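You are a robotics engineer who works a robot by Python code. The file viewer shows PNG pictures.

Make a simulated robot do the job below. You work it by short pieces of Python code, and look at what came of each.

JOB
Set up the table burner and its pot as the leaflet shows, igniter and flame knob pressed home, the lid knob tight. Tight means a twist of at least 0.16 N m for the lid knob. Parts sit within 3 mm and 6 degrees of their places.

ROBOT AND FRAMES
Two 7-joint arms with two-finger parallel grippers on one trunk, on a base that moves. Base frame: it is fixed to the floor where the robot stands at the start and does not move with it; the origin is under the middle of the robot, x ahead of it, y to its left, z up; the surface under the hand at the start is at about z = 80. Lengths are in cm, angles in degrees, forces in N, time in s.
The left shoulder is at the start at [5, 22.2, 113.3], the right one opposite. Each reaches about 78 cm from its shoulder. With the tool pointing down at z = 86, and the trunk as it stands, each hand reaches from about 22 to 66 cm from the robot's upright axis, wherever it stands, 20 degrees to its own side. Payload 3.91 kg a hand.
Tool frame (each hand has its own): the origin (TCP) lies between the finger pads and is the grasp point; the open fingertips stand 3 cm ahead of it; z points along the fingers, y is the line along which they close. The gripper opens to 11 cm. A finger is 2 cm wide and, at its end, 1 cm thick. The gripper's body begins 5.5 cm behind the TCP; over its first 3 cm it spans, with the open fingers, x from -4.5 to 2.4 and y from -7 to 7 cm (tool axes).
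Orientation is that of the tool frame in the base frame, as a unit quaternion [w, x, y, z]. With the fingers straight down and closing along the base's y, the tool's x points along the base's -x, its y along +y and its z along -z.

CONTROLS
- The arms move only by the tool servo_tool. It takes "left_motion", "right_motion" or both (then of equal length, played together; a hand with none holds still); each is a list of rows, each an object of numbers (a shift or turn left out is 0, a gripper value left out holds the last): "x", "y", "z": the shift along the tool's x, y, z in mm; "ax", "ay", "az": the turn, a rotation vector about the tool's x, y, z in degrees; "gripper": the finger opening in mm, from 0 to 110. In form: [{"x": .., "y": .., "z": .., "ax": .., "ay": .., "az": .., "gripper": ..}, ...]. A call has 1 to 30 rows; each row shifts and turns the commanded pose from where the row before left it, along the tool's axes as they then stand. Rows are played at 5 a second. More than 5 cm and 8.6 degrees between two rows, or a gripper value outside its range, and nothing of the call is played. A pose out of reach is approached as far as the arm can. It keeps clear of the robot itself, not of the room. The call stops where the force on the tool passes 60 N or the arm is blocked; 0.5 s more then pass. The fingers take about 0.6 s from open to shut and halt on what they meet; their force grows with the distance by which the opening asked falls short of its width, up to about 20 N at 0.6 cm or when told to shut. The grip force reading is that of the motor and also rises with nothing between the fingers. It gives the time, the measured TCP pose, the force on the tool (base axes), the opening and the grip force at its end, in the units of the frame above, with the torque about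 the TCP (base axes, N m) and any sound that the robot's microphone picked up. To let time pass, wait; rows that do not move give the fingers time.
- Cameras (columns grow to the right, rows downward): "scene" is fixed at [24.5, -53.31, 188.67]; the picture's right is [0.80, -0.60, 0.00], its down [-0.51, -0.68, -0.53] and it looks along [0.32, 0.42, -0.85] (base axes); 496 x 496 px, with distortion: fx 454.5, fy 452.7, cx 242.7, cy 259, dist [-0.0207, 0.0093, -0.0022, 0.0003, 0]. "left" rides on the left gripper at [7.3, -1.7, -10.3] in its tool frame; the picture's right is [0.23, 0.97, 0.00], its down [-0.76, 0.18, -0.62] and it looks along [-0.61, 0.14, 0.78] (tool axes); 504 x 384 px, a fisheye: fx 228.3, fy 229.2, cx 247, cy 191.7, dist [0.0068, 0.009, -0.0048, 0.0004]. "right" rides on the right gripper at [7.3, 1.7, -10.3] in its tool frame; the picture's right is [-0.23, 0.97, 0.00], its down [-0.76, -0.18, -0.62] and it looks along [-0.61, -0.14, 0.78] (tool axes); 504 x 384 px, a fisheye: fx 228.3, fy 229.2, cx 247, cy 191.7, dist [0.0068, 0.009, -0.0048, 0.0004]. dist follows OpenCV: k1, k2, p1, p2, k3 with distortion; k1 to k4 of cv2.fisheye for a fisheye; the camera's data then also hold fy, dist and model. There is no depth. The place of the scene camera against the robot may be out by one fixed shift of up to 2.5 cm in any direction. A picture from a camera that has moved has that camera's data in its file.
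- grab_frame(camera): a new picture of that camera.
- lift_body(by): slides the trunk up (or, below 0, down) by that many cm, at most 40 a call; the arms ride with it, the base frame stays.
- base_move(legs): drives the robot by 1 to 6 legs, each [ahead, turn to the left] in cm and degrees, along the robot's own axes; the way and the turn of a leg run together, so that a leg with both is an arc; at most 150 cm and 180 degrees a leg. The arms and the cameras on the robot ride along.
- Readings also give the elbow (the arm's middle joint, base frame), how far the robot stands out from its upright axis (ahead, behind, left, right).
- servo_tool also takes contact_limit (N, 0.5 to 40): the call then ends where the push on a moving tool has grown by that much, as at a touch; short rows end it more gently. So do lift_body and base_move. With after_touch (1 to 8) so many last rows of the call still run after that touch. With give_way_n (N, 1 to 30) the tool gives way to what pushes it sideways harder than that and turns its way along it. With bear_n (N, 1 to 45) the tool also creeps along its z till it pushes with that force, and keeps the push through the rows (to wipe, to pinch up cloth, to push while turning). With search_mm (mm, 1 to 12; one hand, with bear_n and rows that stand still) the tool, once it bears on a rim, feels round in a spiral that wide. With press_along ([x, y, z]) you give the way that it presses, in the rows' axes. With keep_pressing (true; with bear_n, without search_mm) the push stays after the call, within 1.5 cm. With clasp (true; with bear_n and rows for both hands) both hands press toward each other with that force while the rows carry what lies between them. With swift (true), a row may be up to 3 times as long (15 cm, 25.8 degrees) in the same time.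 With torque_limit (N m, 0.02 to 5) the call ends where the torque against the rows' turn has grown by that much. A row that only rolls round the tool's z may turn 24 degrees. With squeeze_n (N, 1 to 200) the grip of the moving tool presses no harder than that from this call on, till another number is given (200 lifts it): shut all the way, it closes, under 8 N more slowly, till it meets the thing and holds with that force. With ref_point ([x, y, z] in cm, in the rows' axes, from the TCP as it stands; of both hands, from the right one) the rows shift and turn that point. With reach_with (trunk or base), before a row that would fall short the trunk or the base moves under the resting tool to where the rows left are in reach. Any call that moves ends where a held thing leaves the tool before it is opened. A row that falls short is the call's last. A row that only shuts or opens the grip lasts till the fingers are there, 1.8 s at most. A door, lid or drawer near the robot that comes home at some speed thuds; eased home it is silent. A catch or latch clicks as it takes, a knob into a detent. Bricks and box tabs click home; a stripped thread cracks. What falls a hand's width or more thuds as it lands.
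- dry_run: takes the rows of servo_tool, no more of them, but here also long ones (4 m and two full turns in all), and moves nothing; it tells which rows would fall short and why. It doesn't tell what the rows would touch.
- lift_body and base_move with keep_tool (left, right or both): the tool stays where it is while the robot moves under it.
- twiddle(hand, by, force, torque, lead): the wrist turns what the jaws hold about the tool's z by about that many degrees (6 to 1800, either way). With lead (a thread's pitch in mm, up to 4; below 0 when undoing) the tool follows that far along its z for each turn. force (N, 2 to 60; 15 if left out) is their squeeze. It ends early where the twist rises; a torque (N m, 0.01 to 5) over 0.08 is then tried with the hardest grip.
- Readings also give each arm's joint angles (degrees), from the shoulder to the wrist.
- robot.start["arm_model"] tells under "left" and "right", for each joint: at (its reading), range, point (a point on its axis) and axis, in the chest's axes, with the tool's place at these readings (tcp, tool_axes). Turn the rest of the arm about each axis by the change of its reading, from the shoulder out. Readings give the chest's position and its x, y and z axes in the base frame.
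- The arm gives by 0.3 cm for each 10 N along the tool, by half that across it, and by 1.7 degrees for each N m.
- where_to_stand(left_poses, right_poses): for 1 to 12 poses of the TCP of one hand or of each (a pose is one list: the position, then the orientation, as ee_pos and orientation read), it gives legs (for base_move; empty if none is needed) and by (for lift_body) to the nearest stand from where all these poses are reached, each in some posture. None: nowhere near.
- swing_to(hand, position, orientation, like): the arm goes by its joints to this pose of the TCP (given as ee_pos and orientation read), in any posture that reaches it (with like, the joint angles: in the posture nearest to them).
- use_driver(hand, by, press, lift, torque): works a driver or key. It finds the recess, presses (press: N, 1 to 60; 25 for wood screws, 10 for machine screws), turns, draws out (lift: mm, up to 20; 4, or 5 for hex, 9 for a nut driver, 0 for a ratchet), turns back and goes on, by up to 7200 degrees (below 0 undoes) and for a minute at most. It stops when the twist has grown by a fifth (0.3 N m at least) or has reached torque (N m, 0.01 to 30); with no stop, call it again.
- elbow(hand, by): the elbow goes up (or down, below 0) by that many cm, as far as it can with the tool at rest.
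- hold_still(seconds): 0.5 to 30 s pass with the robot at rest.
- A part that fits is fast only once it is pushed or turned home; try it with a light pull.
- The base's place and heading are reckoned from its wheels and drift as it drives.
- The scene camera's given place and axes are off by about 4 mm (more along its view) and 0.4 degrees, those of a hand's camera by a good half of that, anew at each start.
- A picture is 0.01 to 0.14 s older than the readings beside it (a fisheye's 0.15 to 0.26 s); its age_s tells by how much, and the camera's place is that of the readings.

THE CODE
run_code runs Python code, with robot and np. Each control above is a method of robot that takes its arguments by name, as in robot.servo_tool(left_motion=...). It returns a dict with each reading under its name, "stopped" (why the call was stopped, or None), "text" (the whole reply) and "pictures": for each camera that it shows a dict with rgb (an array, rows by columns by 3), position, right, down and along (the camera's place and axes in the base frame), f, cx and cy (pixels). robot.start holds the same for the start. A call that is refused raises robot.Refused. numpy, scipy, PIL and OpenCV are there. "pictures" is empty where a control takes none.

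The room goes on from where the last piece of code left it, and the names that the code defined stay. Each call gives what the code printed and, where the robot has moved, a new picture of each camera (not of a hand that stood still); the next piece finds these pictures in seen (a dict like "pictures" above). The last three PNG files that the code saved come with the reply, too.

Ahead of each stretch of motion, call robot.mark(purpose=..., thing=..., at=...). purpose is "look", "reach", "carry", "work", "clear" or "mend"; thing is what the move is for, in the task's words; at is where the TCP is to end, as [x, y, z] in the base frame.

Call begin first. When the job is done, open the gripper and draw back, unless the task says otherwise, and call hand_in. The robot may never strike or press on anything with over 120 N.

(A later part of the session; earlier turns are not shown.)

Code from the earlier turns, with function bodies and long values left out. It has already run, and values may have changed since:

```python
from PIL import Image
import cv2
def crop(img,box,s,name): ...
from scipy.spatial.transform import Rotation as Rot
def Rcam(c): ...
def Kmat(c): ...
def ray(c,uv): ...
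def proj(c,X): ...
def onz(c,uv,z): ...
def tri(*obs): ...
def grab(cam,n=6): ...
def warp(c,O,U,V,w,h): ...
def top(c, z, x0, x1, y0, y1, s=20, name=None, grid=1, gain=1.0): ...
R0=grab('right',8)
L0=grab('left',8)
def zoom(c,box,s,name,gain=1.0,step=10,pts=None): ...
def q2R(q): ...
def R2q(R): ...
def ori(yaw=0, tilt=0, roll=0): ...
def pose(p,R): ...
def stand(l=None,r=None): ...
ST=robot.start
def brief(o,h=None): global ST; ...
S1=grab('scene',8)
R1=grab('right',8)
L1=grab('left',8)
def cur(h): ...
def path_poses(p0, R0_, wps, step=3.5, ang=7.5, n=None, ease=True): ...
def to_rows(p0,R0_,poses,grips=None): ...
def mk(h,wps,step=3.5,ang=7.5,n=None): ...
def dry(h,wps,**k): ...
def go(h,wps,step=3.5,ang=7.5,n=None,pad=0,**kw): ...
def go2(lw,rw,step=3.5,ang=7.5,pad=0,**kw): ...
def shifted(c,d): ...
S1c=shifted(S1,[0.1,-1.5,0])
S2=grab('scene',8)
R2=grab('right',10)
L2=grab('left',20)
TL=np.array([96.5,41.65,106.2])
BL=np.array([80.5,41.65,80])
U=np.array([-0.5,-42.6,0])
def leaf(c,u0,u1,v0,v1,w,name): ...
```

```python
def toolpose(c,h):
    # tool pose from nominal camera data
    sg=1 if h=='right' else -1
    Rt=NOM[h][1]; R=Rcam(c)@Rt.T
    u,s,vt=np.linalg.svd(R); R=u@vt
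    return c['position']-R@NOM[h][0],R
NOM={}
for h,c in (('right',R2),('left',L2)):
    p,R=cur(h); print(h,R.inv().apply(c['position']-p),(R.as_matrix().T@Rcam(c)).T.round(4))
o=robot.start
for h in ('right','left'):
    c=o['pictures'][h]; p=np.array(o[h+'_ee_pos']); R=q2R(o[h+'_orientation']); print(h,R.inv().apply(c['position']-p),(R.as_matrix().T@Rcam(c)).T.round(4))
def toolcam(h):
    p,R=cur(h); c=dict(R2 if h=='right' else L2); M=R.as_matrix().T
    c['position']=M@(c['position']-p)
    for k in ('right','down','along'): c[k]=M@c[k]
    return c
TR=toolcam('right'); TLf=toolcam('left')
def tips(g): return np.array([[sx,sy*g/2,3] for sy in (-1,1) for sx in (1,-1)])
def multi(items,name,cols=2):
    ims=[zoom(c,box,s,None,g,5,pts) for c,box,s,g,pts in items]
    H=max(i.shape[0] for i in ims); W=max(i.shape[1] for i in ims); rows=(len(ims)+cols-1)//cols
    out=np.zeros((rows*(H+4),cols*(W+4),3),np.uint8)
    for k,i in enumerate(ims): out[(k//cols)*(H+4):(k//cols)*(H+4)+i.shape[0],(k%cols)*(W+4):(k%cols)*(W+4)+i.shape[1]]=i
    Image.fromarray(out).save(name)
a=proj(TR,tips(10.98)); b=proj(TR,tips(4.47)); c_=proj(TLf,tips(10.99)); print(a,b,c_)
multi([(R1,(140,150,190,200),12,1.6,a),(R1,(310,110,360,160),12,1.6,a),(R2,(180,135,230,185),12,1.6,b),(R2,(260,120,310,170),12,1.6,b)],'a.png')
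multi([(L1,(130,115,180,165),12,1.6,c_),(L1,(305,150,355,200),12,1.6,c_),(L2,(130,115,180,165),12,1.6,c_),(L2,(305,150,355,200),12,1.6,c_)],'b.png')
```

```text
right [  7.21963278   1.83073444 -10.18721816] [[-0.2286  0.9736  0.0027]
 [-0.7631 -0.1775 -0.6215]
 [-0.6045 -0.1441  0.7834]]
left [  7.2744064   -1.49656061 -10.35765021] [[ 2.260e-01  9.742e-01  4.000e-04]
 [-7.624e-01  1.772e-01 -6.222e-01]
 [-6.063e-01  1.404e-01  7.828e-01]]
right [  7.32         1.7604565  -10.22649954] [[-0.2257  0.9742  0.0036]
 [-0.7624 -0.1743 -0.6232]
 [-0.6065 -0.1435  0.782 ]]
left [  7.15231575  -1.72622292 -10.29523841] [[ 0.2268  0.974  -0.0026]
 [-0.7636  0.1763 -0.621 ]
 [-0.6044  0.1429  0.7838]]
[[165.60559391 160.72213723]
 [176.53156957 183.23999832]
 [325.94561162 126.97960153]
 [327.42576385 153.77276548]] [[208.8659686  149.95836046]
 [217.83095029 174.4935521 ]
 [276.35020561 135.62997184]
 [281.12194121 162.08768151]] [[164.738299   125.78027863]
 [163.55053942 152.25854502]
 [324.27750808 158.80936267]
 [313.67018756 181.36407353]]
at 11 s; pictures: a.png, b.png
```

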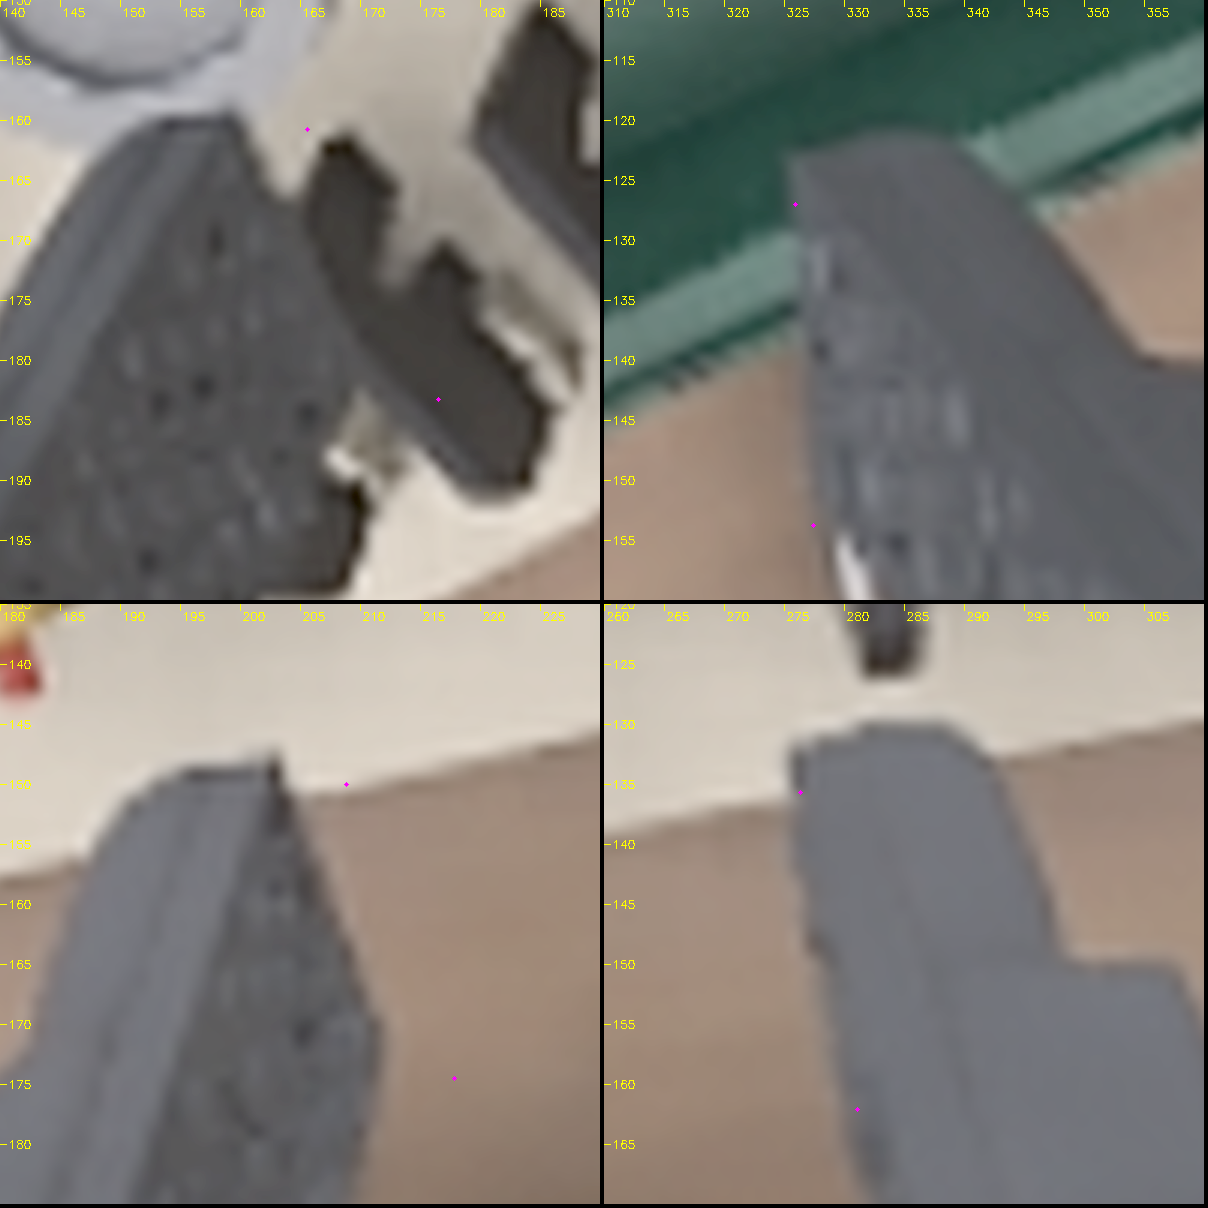

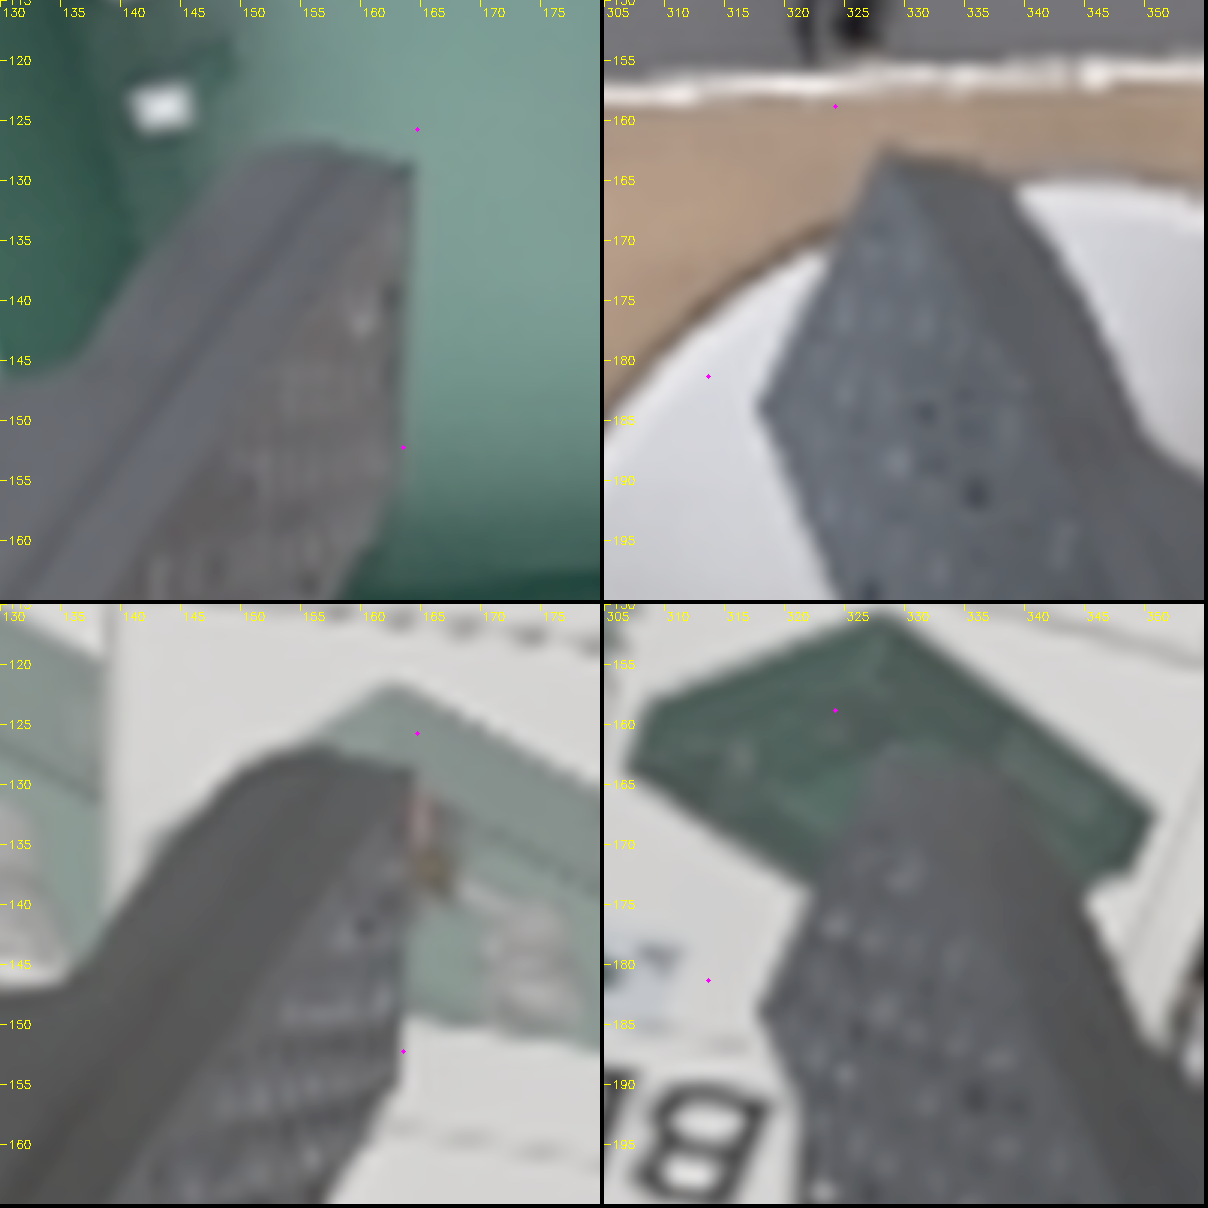

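```python
g=robot.grab_frame(camera='right'); print(g['text']); print({k:v for k,v in g['pictures']['right'].items() if k!='rgb'})
print({k:v for k,v in seen['right'].items() if k!='rgb'} if 'right' in seen else None)
print({k:v for k,v in ST['pictures']['right'].items() if k!='rgb'})
print(ST['right_ee_pos'],ST['right_orientation'],ST['chest position'],ST['chest axes'],ST['robot x, y, heading'])
AM=robot.start['arm_model']
def fk(h,q,o=None,full=False):
    m=AM[h]; R=Rot.identity(); t=np.zeros(3); pts=[]
    for i in range(7):
        p=R.apply(m['point'][i])+t; ax=np.array(m['axis'][i]); ax=R.apply(ax/np.linalg.norm(ax)); pts.append(p)
        Q=Rot.from_rotvec(ax*np.radians(q[i]-m['at'][i])); R=Q*R; t=Q.apply(t-p)+p
    P=R.apply(m['tcp'])+t; RR=R*Rot.from_matrix(np.array(m['tool_axes']).T)
    if o is not None:
        C=Rot.from_matrix(np.array(o['chest axes']).T); P=C.apply(P)+o['chest position']; RR=C*RR; pts=C.apply(pts)+o['chest position']
    return (P,RR,np.array(pts)) if full else (P,RR)
for h in ('left','right'): print(h,fk(h,ST[h+'_joint angles'],ST)[0],ST[h+'_ee_pos'])
for h,c in (('right',R2),('left',L2)):
    p,R=cur(h); print(h,c['position']-R.apply([7.3,1.7 if h=='right' else -1.7,-10.3]))
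```

```text
taken
{'position': array([ 49.69, -15.59, 107.6 ]), 'right': array([0.2286, 0.9736, 0.0017]), 'down': array([ 0.7619, -0.18  ,  0.6223]), 'along': array([ 0.6061, -0.141 , -0.7828]), 'f': 228.3, 'cx': 247.0, 'cy': 191.7, 'fy': 229.2, 'dist': array([ 0.0068,  0.009 , -0.0048,  0.0004]), 'model': 'fisheye', 'age_s': 0.184}
{'position': array([ 49.69, -15.59, 107.6 ]), 'right': array([0.2286, 0.9736, 0.0017]), 'down': array([ 0.7619, -0.18  ,  0.6223]), 'along': array([ 0.6061, -0.141 , -0.7828]), 'f': 228.3, 'cx': 247.0, 'cy': 191.7, 'fy': 229.2, 'dist': array([ 0.0068,  0.009 , -0.0048,  0.0004]), 'model': 'fisheye', 'age_s': 0.184}
Traceback (most recent call last):
  File "code13", line 4, in <module>
    print({k:v for k,v in ST['pictures']['right'].items() if k!='rgb'})
                          ~~~~~~~~~~~~~~^^^^^^^^^
KeyError: 'right'
at 11 s; pictures: none, as the robot has not moved
```

```python
print(ST['right_ee_pos'],ST['right_orientation'],ST['chest position'],ST['chest axes'],ST['robot x, y, heading'])
AM=robot.start['arm_model']
def fk(h,q,o=None,full=False):
    m=AM[h]; R=Rot.identity(); t=np.zeros(3); pts=[]
    for i in range(7):
        p=R.apply(m['point'][i])+t; ax=np.array(m['axis'][i]); ax=R.apply(ax/np.linalg.norm(ax)); pts.append(p)
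        Q=Rot.from_rotvec(ax*np.radians(q[i]-m['at'][i])); R=Q*R; t=Q.apply(t-p)+p
    P=R.apply(m['tcp'])+t; RR=R*Rot.from_matrix(np.array(m['tool_axes']).T)
    if o is not None:
        C=Rot.from_matrix(np.array(o['chest axes']).T); P=C.apply(P)+o['chest position']; RR=C*RR; pts=C.apply(pts)+o['chest position']
    return (P,RR,np.array(pts)) if full else (P,RR)
for h in ('left','right'): print(h,fk(h,ST[h+'_joint angles'],ST)[0],ST[h+'_ee_pos'])
for h,c in (('right',R2),('left',L2)):
    p,R=cur(h); print(h,c['position']-R.apply([7.3,1.7 if h=='right' else -1.7,-10.3]))
print(g.keys())
o=robot.hold_still(seconds=0.5); brief(o); print(o['chest position'],o['robot x, y, heading'])
for h in ('left','right'):
    c=robot.grab_frame(camera=h)['pictures'][h]; p,R=cur(h); print(h,c['position'],R.inv().apply(c['position']-p))
```

```text
[56.93, -17.38, 97.42] [0.001, 0.0, 1.0, 0.002] [11.19, 25.22, 113.29] [[0.9503, -0.3113, -0.0001], [0.3113, 0.9503, 0.0], [0.0001, 0.0, 1.0]] [10.84, 25.02, -17.8]
left [ 72.92014213  24.31720057 105.00693352] [73.01, 24.14, 104.88]
right [ 56.92554904 -17.22172893  97.42011427] [56.93, -17.38, 97.42]
right [ 57.0105921  -17.24881581  97.30790296]
left [ 72.99592183  24.34544665 104.93440261]
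dict_keys(['stopped', 'text', 'taken', 'pictures'])
t=11.4 stopped=None
 left p=[72.99, 24.15, 104.9] z=[ 0.814 -0.075 -0.576] yaw=-5.3 F=[0.3, 1.1, -0.2] M=[-0.01, 0.0, -0.03] gap=10.99 gf=0.1 q=[-59.6, 147.0, 55.4, 103.0, 52.2, -63.2, 97.1]
 right p=[56.94, -17.34, 97.45] z=[ 0.002  0.002 -1.   ] yaw=-0.1 F=[-0.1, 0.6, -0.9] M=[-0.01, 0.03, -0.03] gap=4.47 gf=0.1 q=[91.5, 35.4, -86.2, 63.5, -90.9, 94.7, -170.0]
[11.18, 25.21, 113.28] [10.84, 25.01, -17.8]
left [ 60.25  23.8  104.92] [  7.27323416  -1.52069843 -10.35461448]
right [ 49.69 -15.54 107.63] [  7.23323501   1.80588764 -10.19087735]
at 11 s; pictures: scene
```

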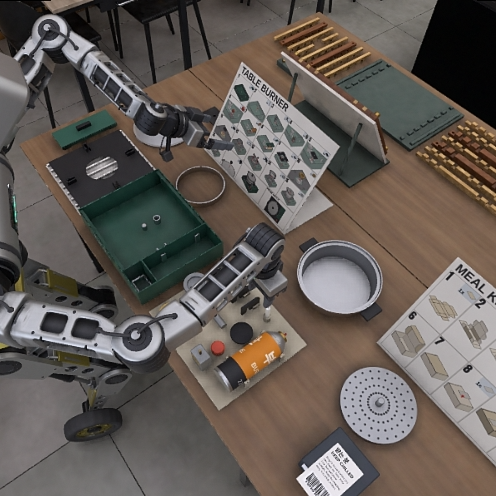

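```python
VIEWS={'S':(S2,'scene',1),'S1':(S1,'scene',1),'R0':(R0,'right',0),'L0':(L0,'left',0),'R1':(R1,'right',1),'L1':(L1,'left',1),'R2':(R2,'right',1),'L2':(L2,'left',1)}
def sheet(pts,views,name,rad=9,s=9,gain=1.4,cal=None):
    rows=[]
    for vn in views:
        c=cal(vn) if cal else VIEWS[vn][0]; row=[]
        for nm,X in pts.items():
            u,v=proj(c,np.array(X,float)); u0,v0=int(round(u))-rad,int(round(v))-rad
            im=zoom(c,(u0,v0,u0+2*rad,v0+2*rad),s,None,gain,5,[(u,v)])
            cv2.putText(im,vn+' '+nm,(30,2*rad*s-4),0,0.45,(255,128,0),1)
            row.append(np.pad(im,((1,1),(1,1),(0,0))))
        rows.append(np.hstack(row))
    Image.fromarray(np.vstack(rows)).save(name)
def cal0(vn):
    c,h,st=VIEWS[vn]
    return shifted(c,[0.1,-1.5,0]) if h=='scene' else (shifted(c,[0,0.6,0]) if st==0 else c)
A={'m1':(35.5,1.2,80),'m2':(63,1.2,80),'m3':(63,-31,80),'m4':(35.5,-31,80),'pin':(48.1,24.5,83.2),'sock':(52.3,24.5,83.3),'f1':(47,14.8,83.6),'f2':(49.3,14.8,83.6)}
sheet(A,['S1','S','R0','L0','R1','L1','R2'],'a.png',cal=cal0)
B={'FR':(35.3,4.2,87.5),'BR':(61.5,4.2,87.5),'BL':(61.3,36.6,87.5),'FL':(35.3,36.4,87.5),'lf':(80.5,41.6,80),'tc':(32.7,80,80),'ph':(92.3,52.5,80.4),'ign':(59,-19.2,87)}
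sheet(B,['S1','S','R0','L0','R1','L1','R2','L2'],'b.png',cal=cal0)
```

```text
at 11 s; pictures: a.png, b.png
```

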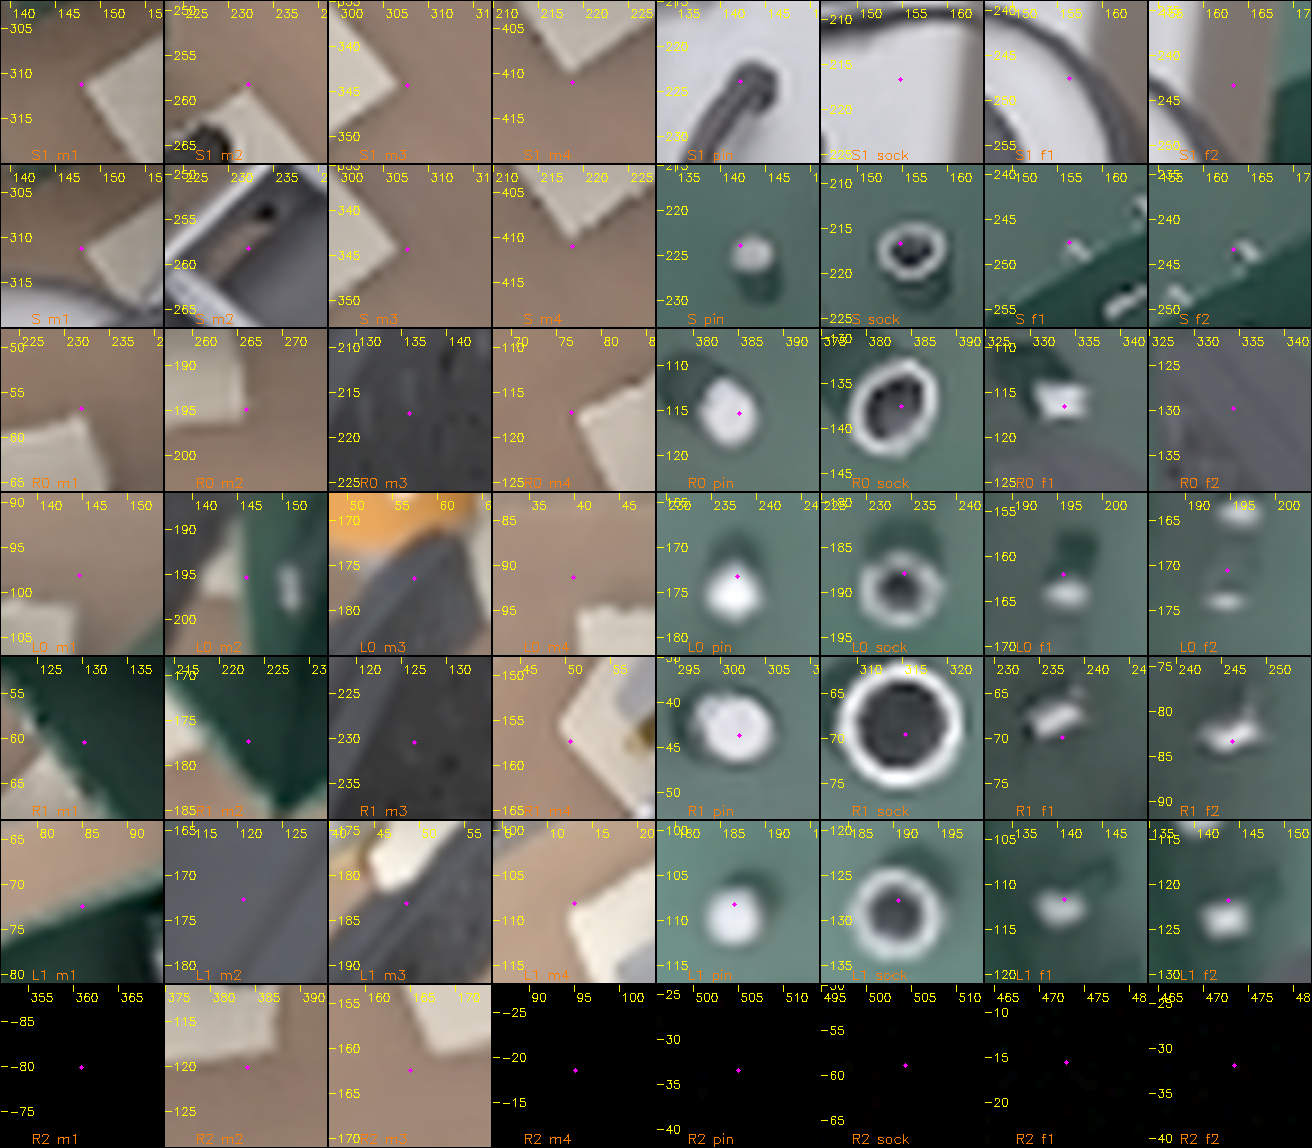

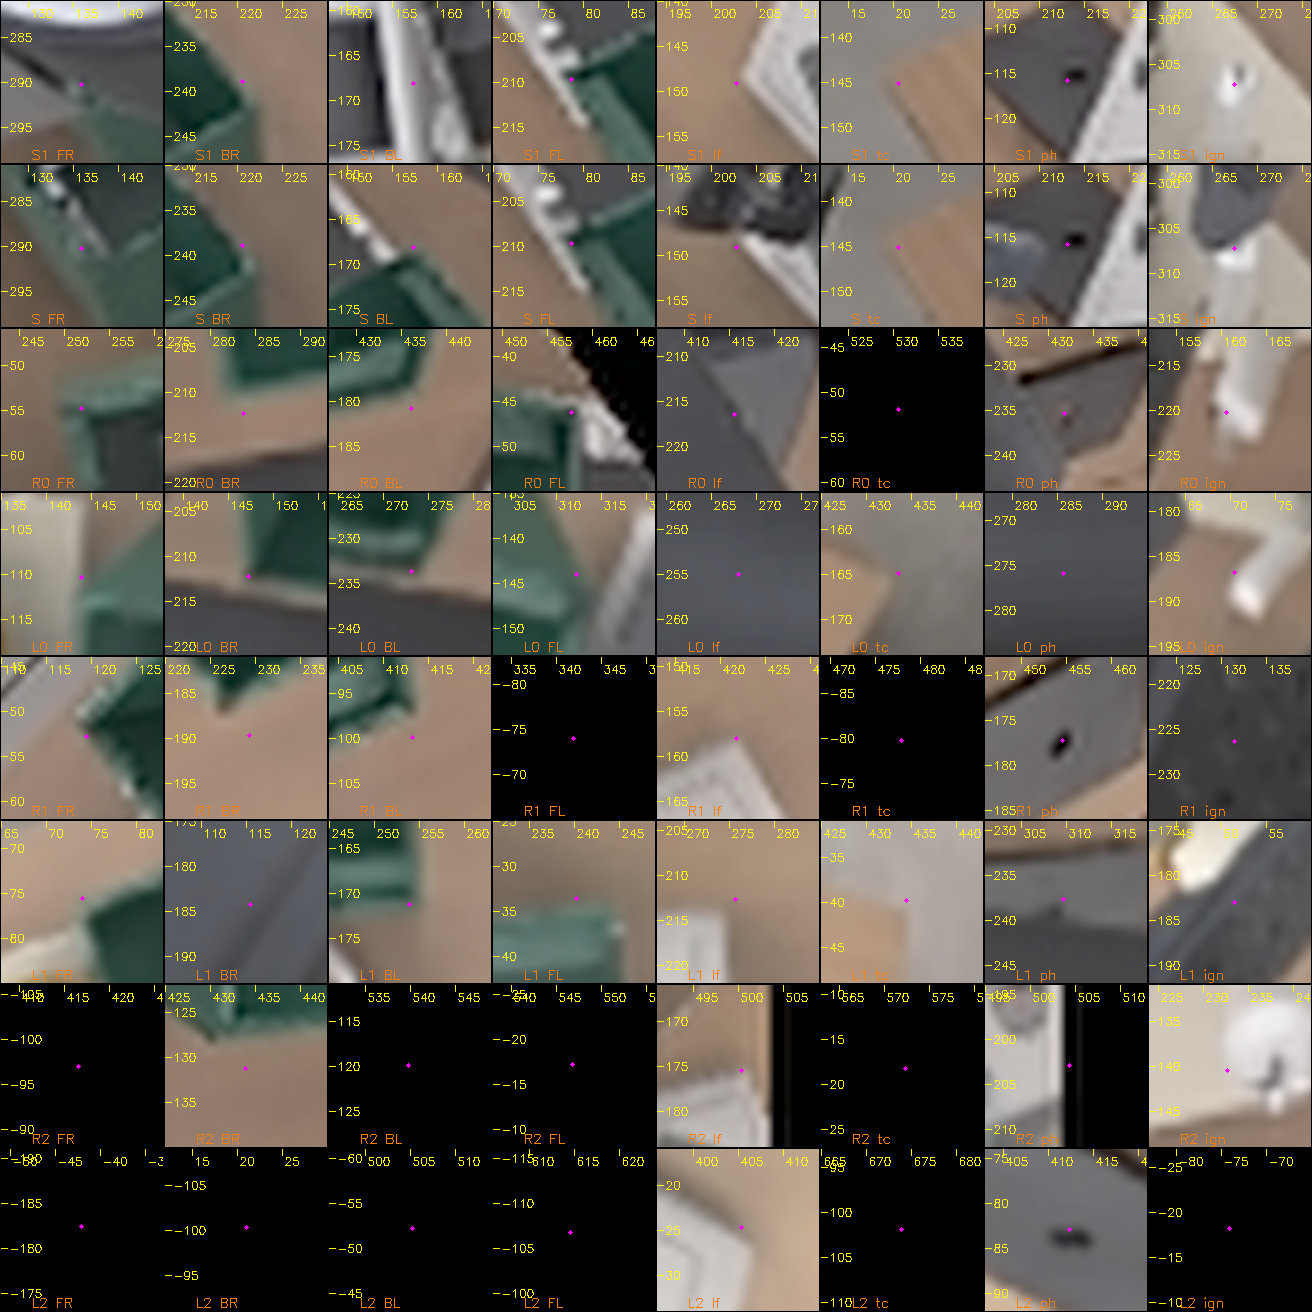

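```python
from scipy.optimize import least_squares
OBS=[]  # (view, point, uv, sigma)
PTS={}
def addobs(pts,cal,table,s=9,sig=0.4):
    for vn,d in table.items():
        for nm,off in d.items():
            uv=proj(cal(vn),np.array(pts[nm],float))+np.array(off[:2])/s
            OBS.append((vn,nm,uv,off[2] if len(off)>2 else sig)); PTS.setdefault(nm,np.array(pts[nm],float))
addobs(A,cal0,{'S1':dict(m1=(2,4),m2=(-1,4),m3=(-8,-2),m4=(-1,-5)),'S':dict(pin=(12,9),sock=(12,8),f1=(8,8),f2=(12,3)),
 'R0':dict(m1=(4,6),m2=(0,14),m4=(4,1),pin=(-10,0),sock=(-8,3),f1=(-2,-5)),
 'L0':dict(m1=(-3,28),m4=(3,29),pin=(-4,19),sock=(-4,17),f1=(4,20),f2=(-1,31,1)),
 'R1':dict(m4=(-13,-14),pin=(2,-7),sock=(-4,-9),f1=(-6,-18),f2=(-3,-3)),
 'L1':dict(m4=(-7,5),pin=(-2,14),sock=(-3,14),f1=(-4,10),f2=(-3,20)),'R2':dict(m2=(30,-20),m3=(21,-15))})
addobs(B,cal0,{'S1':dict(BR=(10,19,.7),tc=(-8,-15,.7),ph=(8,-4),lf=(7,-5,.7)),'S':dict(BL=(-4,3,.7)),
 'R0':dict(BR=(-17,-16),BL=(8,-19),FR=(-25,-5,.8)),'L0':dict(FR=(1,20,.8),tc=(-1,-3,.7)),
 'R1':dict(FR=(-13,-20),BR=(-30,-21),BL=(6,-23),lf=(2,0),ph=(-2,5)),
 'L1':dict(FR=(2,12,.7),BL=(15,3),lf=(-10,13),tc=(-1,7)),'R2':dict(BR=(-32,-24),lf=(9,1)),'L2':dict(lf=(15,16),ph=(2,9))},sig=0.5)
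ONT={'m1':80.05,'m2':80.05,'m3':80.05,'m4':80.05,'tc':80.0}
# tool pose in the frame of the given camera data
EE={'left':[],'right':[]}
def logee(h,c,o):
    p=np.array(o[h+'_ee_pos']); R=q2R(o[h+'_orientation']); EE[h].append((R.inv().apply(c['position']-p),Rot.from_matrix(R.as_matrix().T@Rcam(c))))
for h in ('left','right'): logee(h,robot.start['pictures'][h],robot.start); logee(h,grab(h,1),ST)
logee('left',L1,{'left_ee_pos':[43.34,36.66,115.54],'left_orientation':R2q(ori(-18.1))}); logee('right',R1,{'right_ee_pos':[50.04,14.3,106.17],'right_orientation':R2q(ori(-18.2))})
def mount(h):
    t=np.mean([e[0] for e in EE[h]],0); nom=np.array([7.3,1.7 if h=='right' else -1.7,-10.3])
    return np.clip(t,nom-0.05,nom+0.05),Rot.concatenate([e[1] for e in EE[h]]).mean()
def toolof(c,h):
    t,Rm=mount(h); R=Rot.from_matrix(Rcam(c))*Rm.inv(); return c['position']-R.apply(t),R
FING=[('right',10.98,(-1,1),(159.3,158.8),.5),('right',10.98,(1,1),(325.3,122.7),.5),('right',4.47,(-1,1),(202.8,147.0),.4),('right',4.47,(-1,-1),(211.8,170.8),.6),('right',4.47,(1,1),(275.3,131.5),.5),
 ('left',10.99,(-1,1),(164.5,128.5),.5),('left',10.99,(-1,-1),(163.5,154.5),1.),('left',10.99,(1,1),(328.3,162.2),.5),('left',10.99,(1,-1),(317.6,184),.5)]
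CAL={'left':np.zeros(6),'right':np.zeros(6),'scene':np.zeros(6)}; STD={1:np.zeros(3),0:np.zeros(3)}; REF=1
def applycal(c,d,sd=None):
    c=dict(c); R=Rcam(c); P=c['position']+R@d[:3]; R=R@Rot.from_rotvec(np.radians(d[3:])).as_matrix()
    if sd is not None:
        Q=Rot.from_euler('z',sd[2],degrees=True).as_matrix(); O=np.array([48,24,0.]); P=Q@(P-O)+O+[sd[0],sd[1],0]; R=Q@R
    c['position']=P; c['right'],c['down'],c['along']=R.T; return c
def cv(vn):
    c,h,st=VIEWS[vn]; return applycal(c,CAL[h],None if h=='scene' else STD[st])
def tcam(h):
    t,Rm=mount(h); c=dict(R2); c['position']=t; c['right'],c['down'],c['along']=Rm.as_matrix().T; return applycal(c,CAL[h])
FP=np.array([1.0,0.3,3.0,80.0])
def BA(verbose=True,fixcal=False):
    global FP
    names=list(PTS); sts=[s for s in STD if s!=REF]; hs=['left','right','scene']
    x0=np.concatenate([CAL[h] for h in hs]+[FP]+[STD[s] for s in sts]+[PTS[n] for n in names]); c0=x0[:22].copy()
    byv={}
    for vn,nm,uv,sg in OBS: byv.setdefault(vn,[]).append((names.index(nm),uv,sg))
    byv={k:(np.array([a[0] for a in v]),np.array([a[1] for a in v]),np.array([a[2] for a in v])) for k,v in byv.items()}
    P0=np.array([PTS[n] for n in names]); mts={h:mount(h) for h in hs[:2]}
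    def un(x):
        for i,h in enumerate(hs): CAL[h]=x[6*i:6*i+6].copy()
        for i,s in enumerate(sts): STD[s]=x[22+3*i:25+3*i].copy()
        return x[18:22],x[22+3*len(sts):].reshape(-1,3)
    def f(x):
        fp,P=un(x); r=[]
        for vn,(ix,uv,sg) in byv.items(): r.append(((proj(cv(vn),P[ix])-uv)/sg[:,None]).ravel())
        tc={}
        for h in hs[:2]:
            c=dict(R2); c['position']=mts[h][0]; c['right'],c['down'],c['along']=mts[h][1].as_matrix().T; tc[h]=applycal(c,CAL[h])
        for h,g,(sy,sx),uv,sg in FING: r.append((proj(tc[h],np.array([sx*fp[0],sy*(g+fp[1])/2,fp[2]]))-uv)/sg)
        for h in hs[:2]: r.append(CAL[h]/[.2,.2,.2,.25,.25,.25])
        r.append(CAL['scene']/[1.5,1.5,1.5,.4,.4,.4]); r.append((fp-[1,.3,3,80])/[.1,.2,.1,.5])
        r.append([(P[names.index(n)][2]-fp[3]-(z-80))/0.05 for n,z in ONT.items() if n in names])
        r.append(((P-P0)/20).ravel())
        if fixcal: r.append((x[:22]-c0)*1000)
        return np.concatenate(r)
    s=least_squares(f,x0,loss='soft_l1',f_scale=1.5); fp,P=un(s.x); FP=fp.copy()
    for n,p in zip(names,P): PTS[n]=p.copy()
    if verbose:
        sd=np.sqrt(np.diag(np.linalg.inv(s.jac.T@s.jac)))
        print('rms',np.sqrt(np.mean(s.fun[:2*len(OBS)]**2)).round(2),'FP',FP.round(2),sd[18:22].round(2))
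        for i,h in enumerate(hs): print(h,CAL[h].round(2),sd[6*i:6*i+6].round(2))
        print({k:v.round(2) for k,v in STD.items()})
        bad=[(vn,nm,(proj(cv(vn),PTS[nm])-uv).round(1)) for vn,nm,uv,sg in OBS if np.linalg.norm(proj(cv(vn),PTS[nm])-uv)>2.5*sg]
        print('bad',bad)
        print('fing',[(proj(tcam(h),np.array([sx*FP[0],sy*(g+FP[1])/2,FP[2]]))-uv).round(1).tolist() for h,g,(sy,sx),uv,sg in FING])
np.set_printoptions(suppress=True,linewidth=160)
BA(); 
for k,v in PTS.items(): print(k,v.round(2))
```

```text
rms 0.6 FP [ 0.97  0.26  3.04 80.47] [0.02 0.06 0.09 0.16]
left [-0.12 -0.21  0.14 -0.    0.26  0.05] [0.04 0.07 0.08 0.13 0.09 0.09]
right [ 0.26  0.18  0.38  0.11  0.21 -0.11] [0.03 0.07 0.1  0.17 0.11 0.09]
scene [ 0.15 -0.48  0.66 -0.4   0.16 -0.13] [0.53 0.53 0.37 0.24 0.24 0.13]
{1: array([0., 0., 0.]), 0: array([-0.02,  0.61, -0.36])}
bad [('R0', 'm2', array([ 0.3, -1. ]))]
fing [[0.2, -0.9], [0.2, 0.4], [0.0, -0.0], [-0.0, 0.4], [-0.2, 0.1], [-0.2, -0.2], [-0.4, -0.3], [0.0, 0.1], [0.1, -0.0]]
m1 [35.75  1.64 80.51]
m2 [62.74  1.57 80.54]
m3 [ 62.9  -29.84  80.52]
m4 [ 35.71 -29.86  80.5 ]
pin [48.37 24.6  83.1 ]
sock [52.52 24.57 83.29]
f1 [47.11 15.02 83.68]
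f2 [49.59 14.97 83.85]
BR [61.54  4.11 87.01]
tc [32.76 79.58 80.47]
ph [92.03 52.26 80.69]
lf [80.19 41.45 80.49]
BL [61.29 37.03 87.29]
FR [35.43  4.28 87.26]
at 11 s; pictures: none, as the robot has not moved
```

```python
def T(*obs): return tri(*[(cv(v),uv) for v,uv in obs])
print(T(('R2',(237.7,137.6)),('R0',(161,221.5)),('L0',(70.7,189.3)),('S1',(267.4,307))))
print(T(('R2',(237.9,143.5)),('R0',(160.2,224.5)),('S1',(268.3,304.8))))
def circ(C,r,n=24): 
    a=np.linspace(0,2*np.pi,n,endpoint=False); return np.array(C,float)+np.c_[r*np.cos(a),r*np.sin(a),0*a]
def show(X,views,name,s=None,cols=3,gain=1.4,pad=8,size=440):
    X=np.array(X,float).reshape(-1,3); items=[]
    for vn in views:
        c=cv(vn); uv=proj(c,X); lo=uv.min(0)-pad; hi=uv.max(0)+pad; m=(lo+hi)/2; r=max(hi-lo)/2
        ss=size/(2*r); items.append((c,(m[0]-r,m[1]-r,m[0]+r,m[1]+r),ss,gain,uv))
    ims=[zoom(c,box,s_,None,g,5 if s_>7 else (10 if s_>3.5 else 20),pts)[:size-2,:size-2] for c,box,s_,g,pts in items]
    for im,vn in zip(ims,views): 
        pass
    rows=(len(ims)+cols-1)//cols; out=np.zeros((rows*size,min(cols,len(ims))*size,3),np.uint8)
    for k,i in enumerate(ims):
        out[(k//cols)*size:(k//cols)*size+i.shape[0],(k%cols)*size:(k%cols)*size+i.shape[1]]=i
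        cv2.putText(out,views[k],((k%cols)*size+size-50,(k//cols)*size+size-8),0,0.6,(255,128,0),2)
    Image.fromarray(out).save(name)
X,_=T(('R2',(237.7,137.6)),('R0',(161,221.5)),('L0',(70.7,189.3)),('S1',(267.4,307)))
show(np.vstack([circ(X,0.5,12),circ([X[0],X[1],80.5],0.95,12),circ([X[0],X[1],81.7],0.95,12)]),['R2','R0','L0','S1'],'a.png',cols=2,size=560)
show(np.vstack([circ(PTS['sock'],0.95,16),circ(PTS['sock'],0.6,16),circ(PTS['pin'],0.55,12),circ(PTS['pin']*[1,1,0]+[0,0,80.8],0.6,12),circ(PTS['sock']*[1,1,0]+[0,0,80.8],0.95,12)]),['R1','R0','L1','S'],'b.png',cols=2,size=560)
```

```text
(array([ 58.85, -18.36,  87.53]), [0.09, 0.03, 0.19, 0.14])
(array([ 59.12, -18.32,  88.28]), [0.04, 0.22, 0.17])
at 11 s; pictures: a.png, b.png
```

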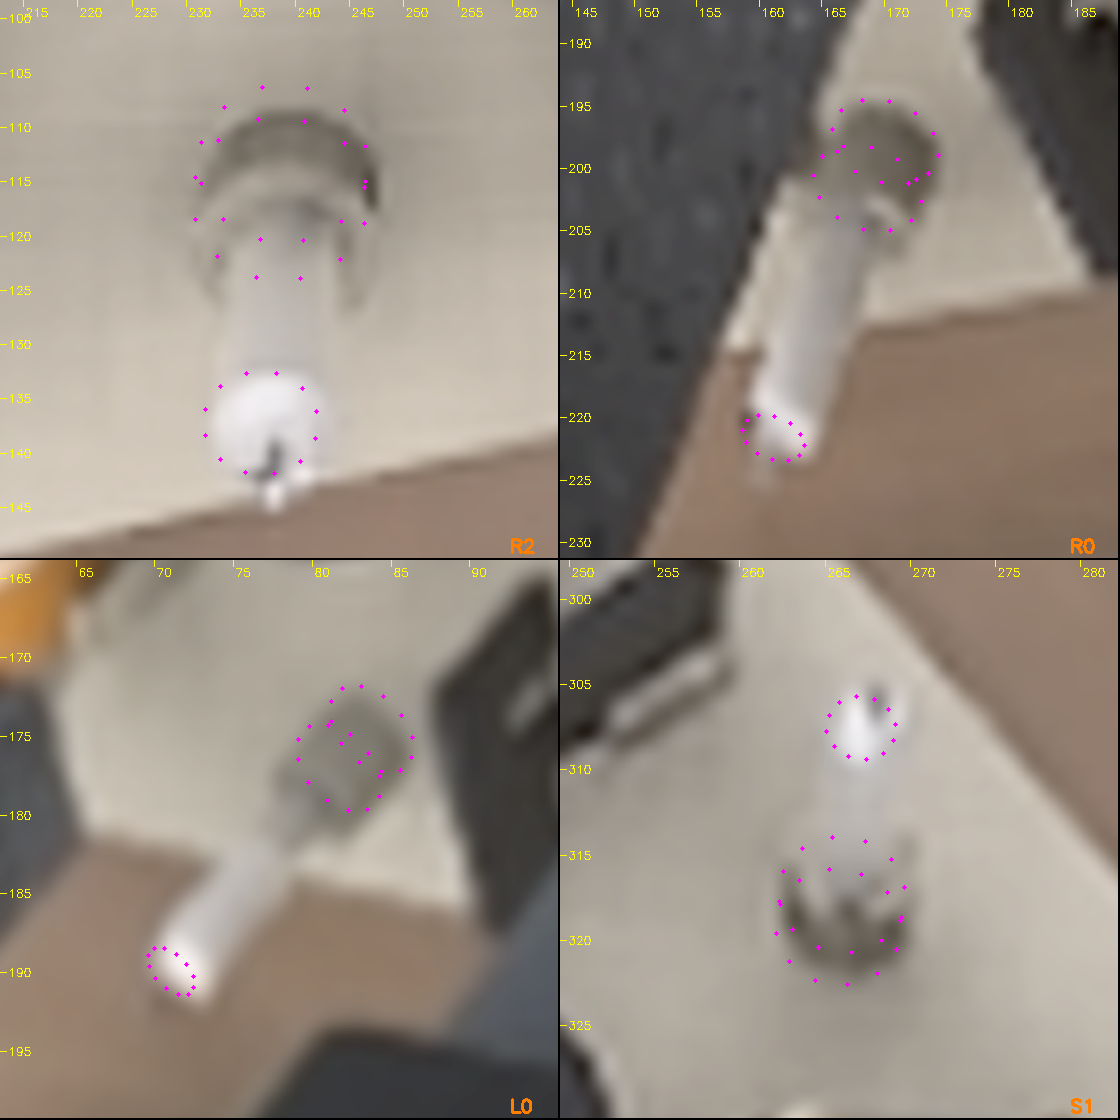

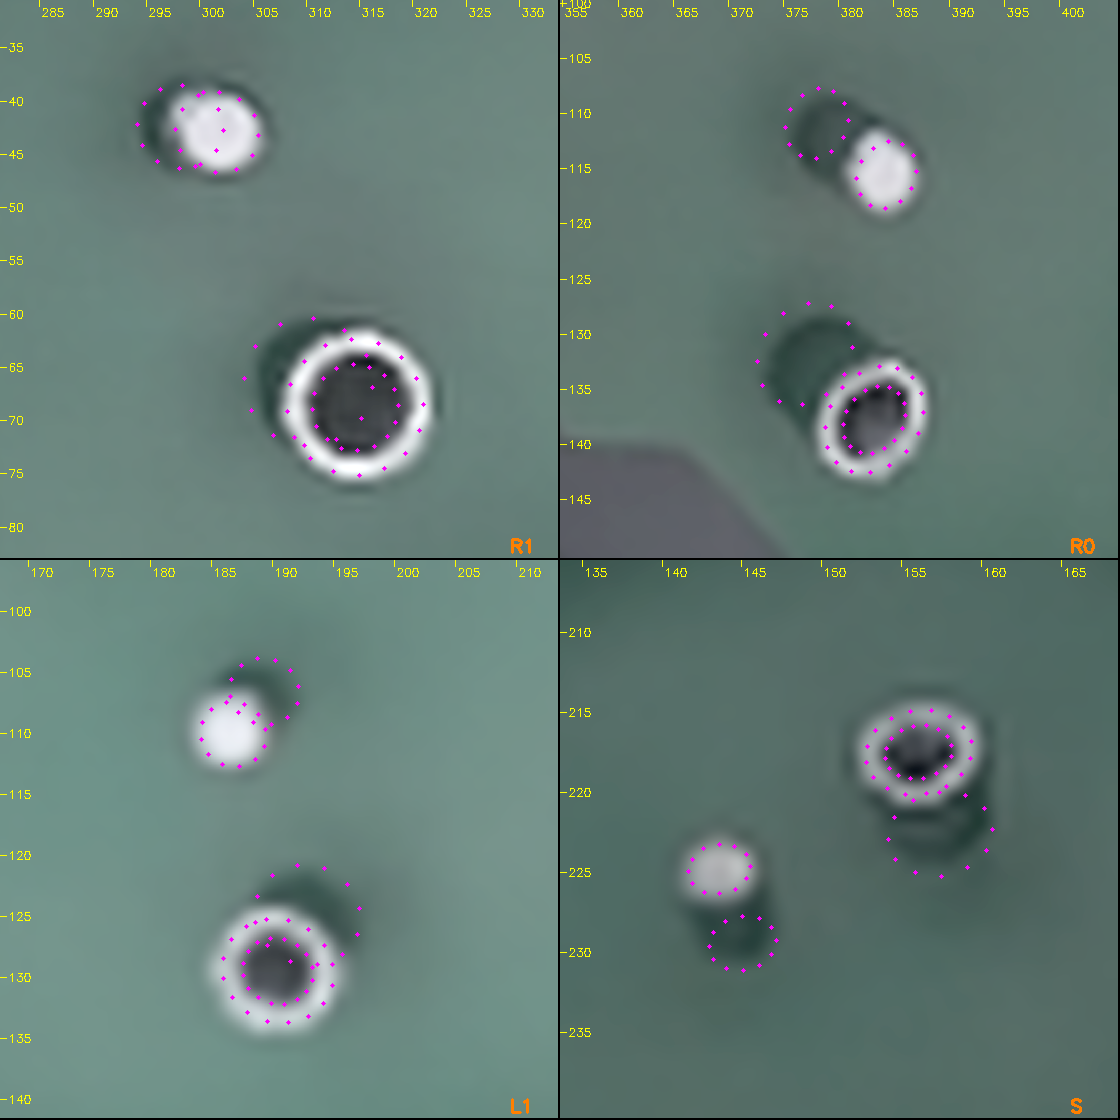

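```python
def cur(h):
    c=robot.grab_frame(camera=h)['pictures'][h]; return toolof(c,h)
_brief=brief
def brief(o,h=None):
    _brief(o,h)
    for hh in (['left','right'] if h is None else [h]):
        c=robot.grab_frame(camera=hh)['pictures'][hh]
        if o['stopped'] is None: logee(hh,c,o)
        p,R=toolof(c,hh); y=R.apply([0,1,0]); print('  cam',hh,p.round(2),R.apply([0,0,1]).round(3),round(np.degrees(np.arctan2(-y[0],y[1])),1))
STAND=1
def snap(name,h,n=8):
    VIEWS[name]=(grab(h,n),h,STAND); return VIEWS[name][0]
robot.mark(purpose='reach',thing='igniter',at=[58.95,-18.33,87.5])
o=go2([([58,40,107],ori(-18,25)),([48,54,102],ori(-30))],[([58.95,-18.33,93.5],ori(-3),30),([58.95,-18.33,87.5],ori(-3),30)])
snap('R3','right'); snap('L3','left')
zoom(VIEWS['R3'][0],(180,90,320,220),7,'a.png',1.3,pts=proj(cv('R3'),circ([58.95,-18.33,87.5],.55,12)))
```

```text
t=13.1 stopped=None
 left p=[60.1, 37.38, 106.81] z=[ 0.472 -0.127 -0.872] yaw=-16.2 F=[0.1, -0.6, -0.5] M=[0.0, 0.0, 0.02] gap=10.99 gf=0.0 q=[-40.0, 114.6, 54.6, 125.9, 86.5, -73.1, 59.8]
 right p=[58.93, -18.42, 94.08] z=[ 0.002 -0.002 -1.   ] yaw=-2.7 F=[-0.9, -0.5, -0.2] M=[-0.01, 0.01, 0.03] gap=2.98 gf=0.0 q=[90.1, 31.3, -91.1, 54.3, -89.4, 89.0, -172.5]
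 | right hand out of reach, approached as far as the arm can: row 6 (row 6: joint 7 at its end (1 is at the shoulder); short by 0.6 cm and 0.0 degrees)
 | left joints allow a turn about the tool's z of: [230.0, -110.0]
 | right joints allow a turn about the tool's z of: [340.0, 0.0]
  cam left [ 60.06  37.38 106.74] [ 0.473 -0.129 -0.871] -16.3
  cam right [ 58.93 -18.49  94.08] [ 0.002 -0.    -1.   ] -2.7
at 13 s; pictures: scene, right, left, a.png
```

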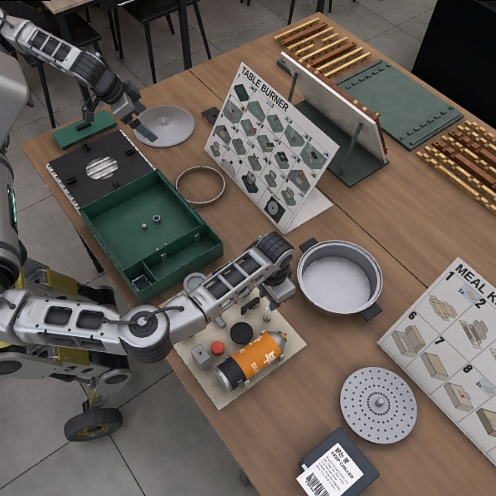

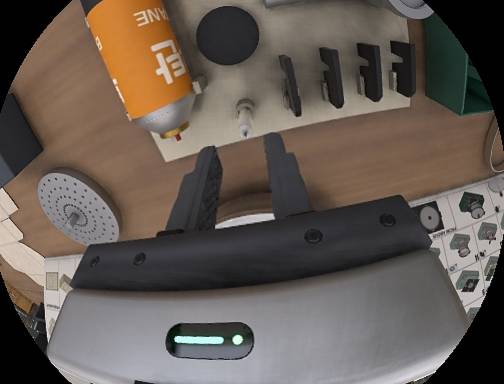

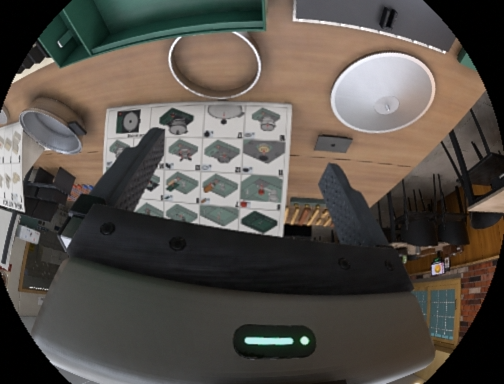

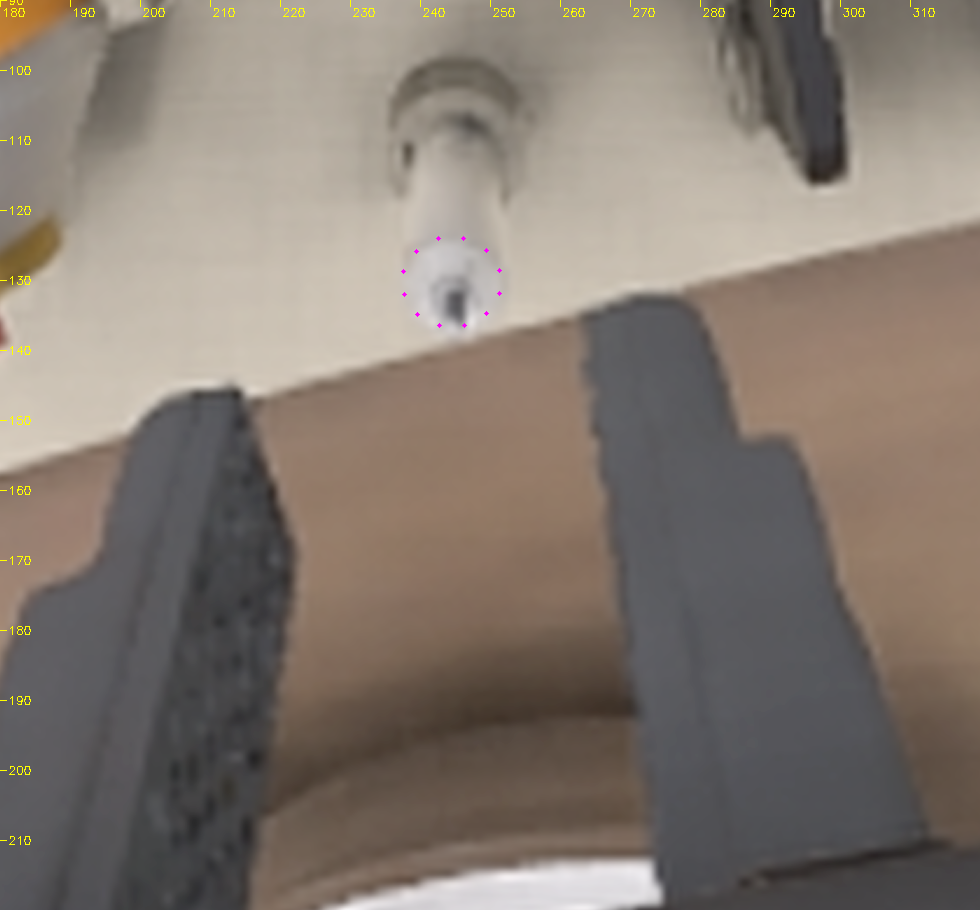

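```python
def chk(**m):
    t=robot.dry_run(**m)['text']
    if 'every row is in reach' not in t: print('DRY:',t); return False
    return True
def go(h,wps,step=3.5,ang=7.5,n=None,pad=0,force=False,**kw):
    rows=mk(h,wps,step,ang,n)+[{'x':0.0} for _ in range(pad)]
    if not chk(**{h+'_motion':rows}) and not force: raise SystemError('not moved')
    o=robot.servo_tool(**{h+'_motion':rows},**kw); brief(o,h); return o
def go2(lw,rw,step=3.5,ang=7.5,pad=0,force=False,**kw):
    n=max(len(mk('left',lw,step,ang)),len(mk('right',rw,step,ang)))
    m=dict(left_motion=mk('left',lw,step,ang,n)+[{'x':0.0}]*pad,right_motion=mk('right',rw,step,ang,n)+[{'x':0.0}]*pad)
    if not chk(**m) and not force: raise SystemError('not moved')
    o=robot.servo_tool(**m,**kw); brief(o); return o
def grip(h,g,**kw):
    o=robot.servo_tool(**{h+'_motion':[{'gripper':g}]},**kw); brief(o,h); return o
robot.mark(purpose='reach',thing='igniter',at=[58.97,-18.3,87.5])
o=go2([([48,54,102],ori(-30))],[([58.97,-18.3,91.5],ori(-20),30),([58.97,-18.3,87.5],ori(-20),30)])
snap('R4','right'); snap('L4','left')
zoom(VIEWS['R4'][0],(180,100,320,230),7,'a.png',1.3,pts=proj(cv('R4'),circ([58.95,-18.3,87.5],.55,12)))
leaf(cv('L3'),0.35,1,0.72,1,1200,'b.png')
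```

```text
t=15.3 stopped=None
 left p=[47.89, 54.29, 101.94] z=[-0.001  0.002 -1.   ] yaw=-29.9 F=[-0.6, -0.9, 1.1] M=[0.0, -0.01, 0.0] gap=10.99 gf=0.1 q=[-35.1, 76.8, 59.1, 131.2, 97.3, -114.7, 21.1]
 right p=[58.83, -18.13, 87.4] z=[ 0.002 -0.    -1.   ] yaw=-19.6 F=[-0.6, 0.9, 0.8] M=[0.0, 0.01, 0.01] gap=2.98 gf=0.0 q=[83.9, 30.2, -93.3, 52.7, -90.4, 81.7, -155.9]
 | left joints allow a turn about the tool's z of: [190.0, -150.0]
 | right joints allow a turn about the tool's z of: [320.0, -10.0]
  cam left [ 47.91  54.26 101.96] [-0.     0.002 -1.   ] -29.9
  cam right [ 58.77 -18.12  87.45] [ 0.003  0.    -1.   ] -19.6
at 15 s; pictures: scene, right, left, a.png, b.png
```

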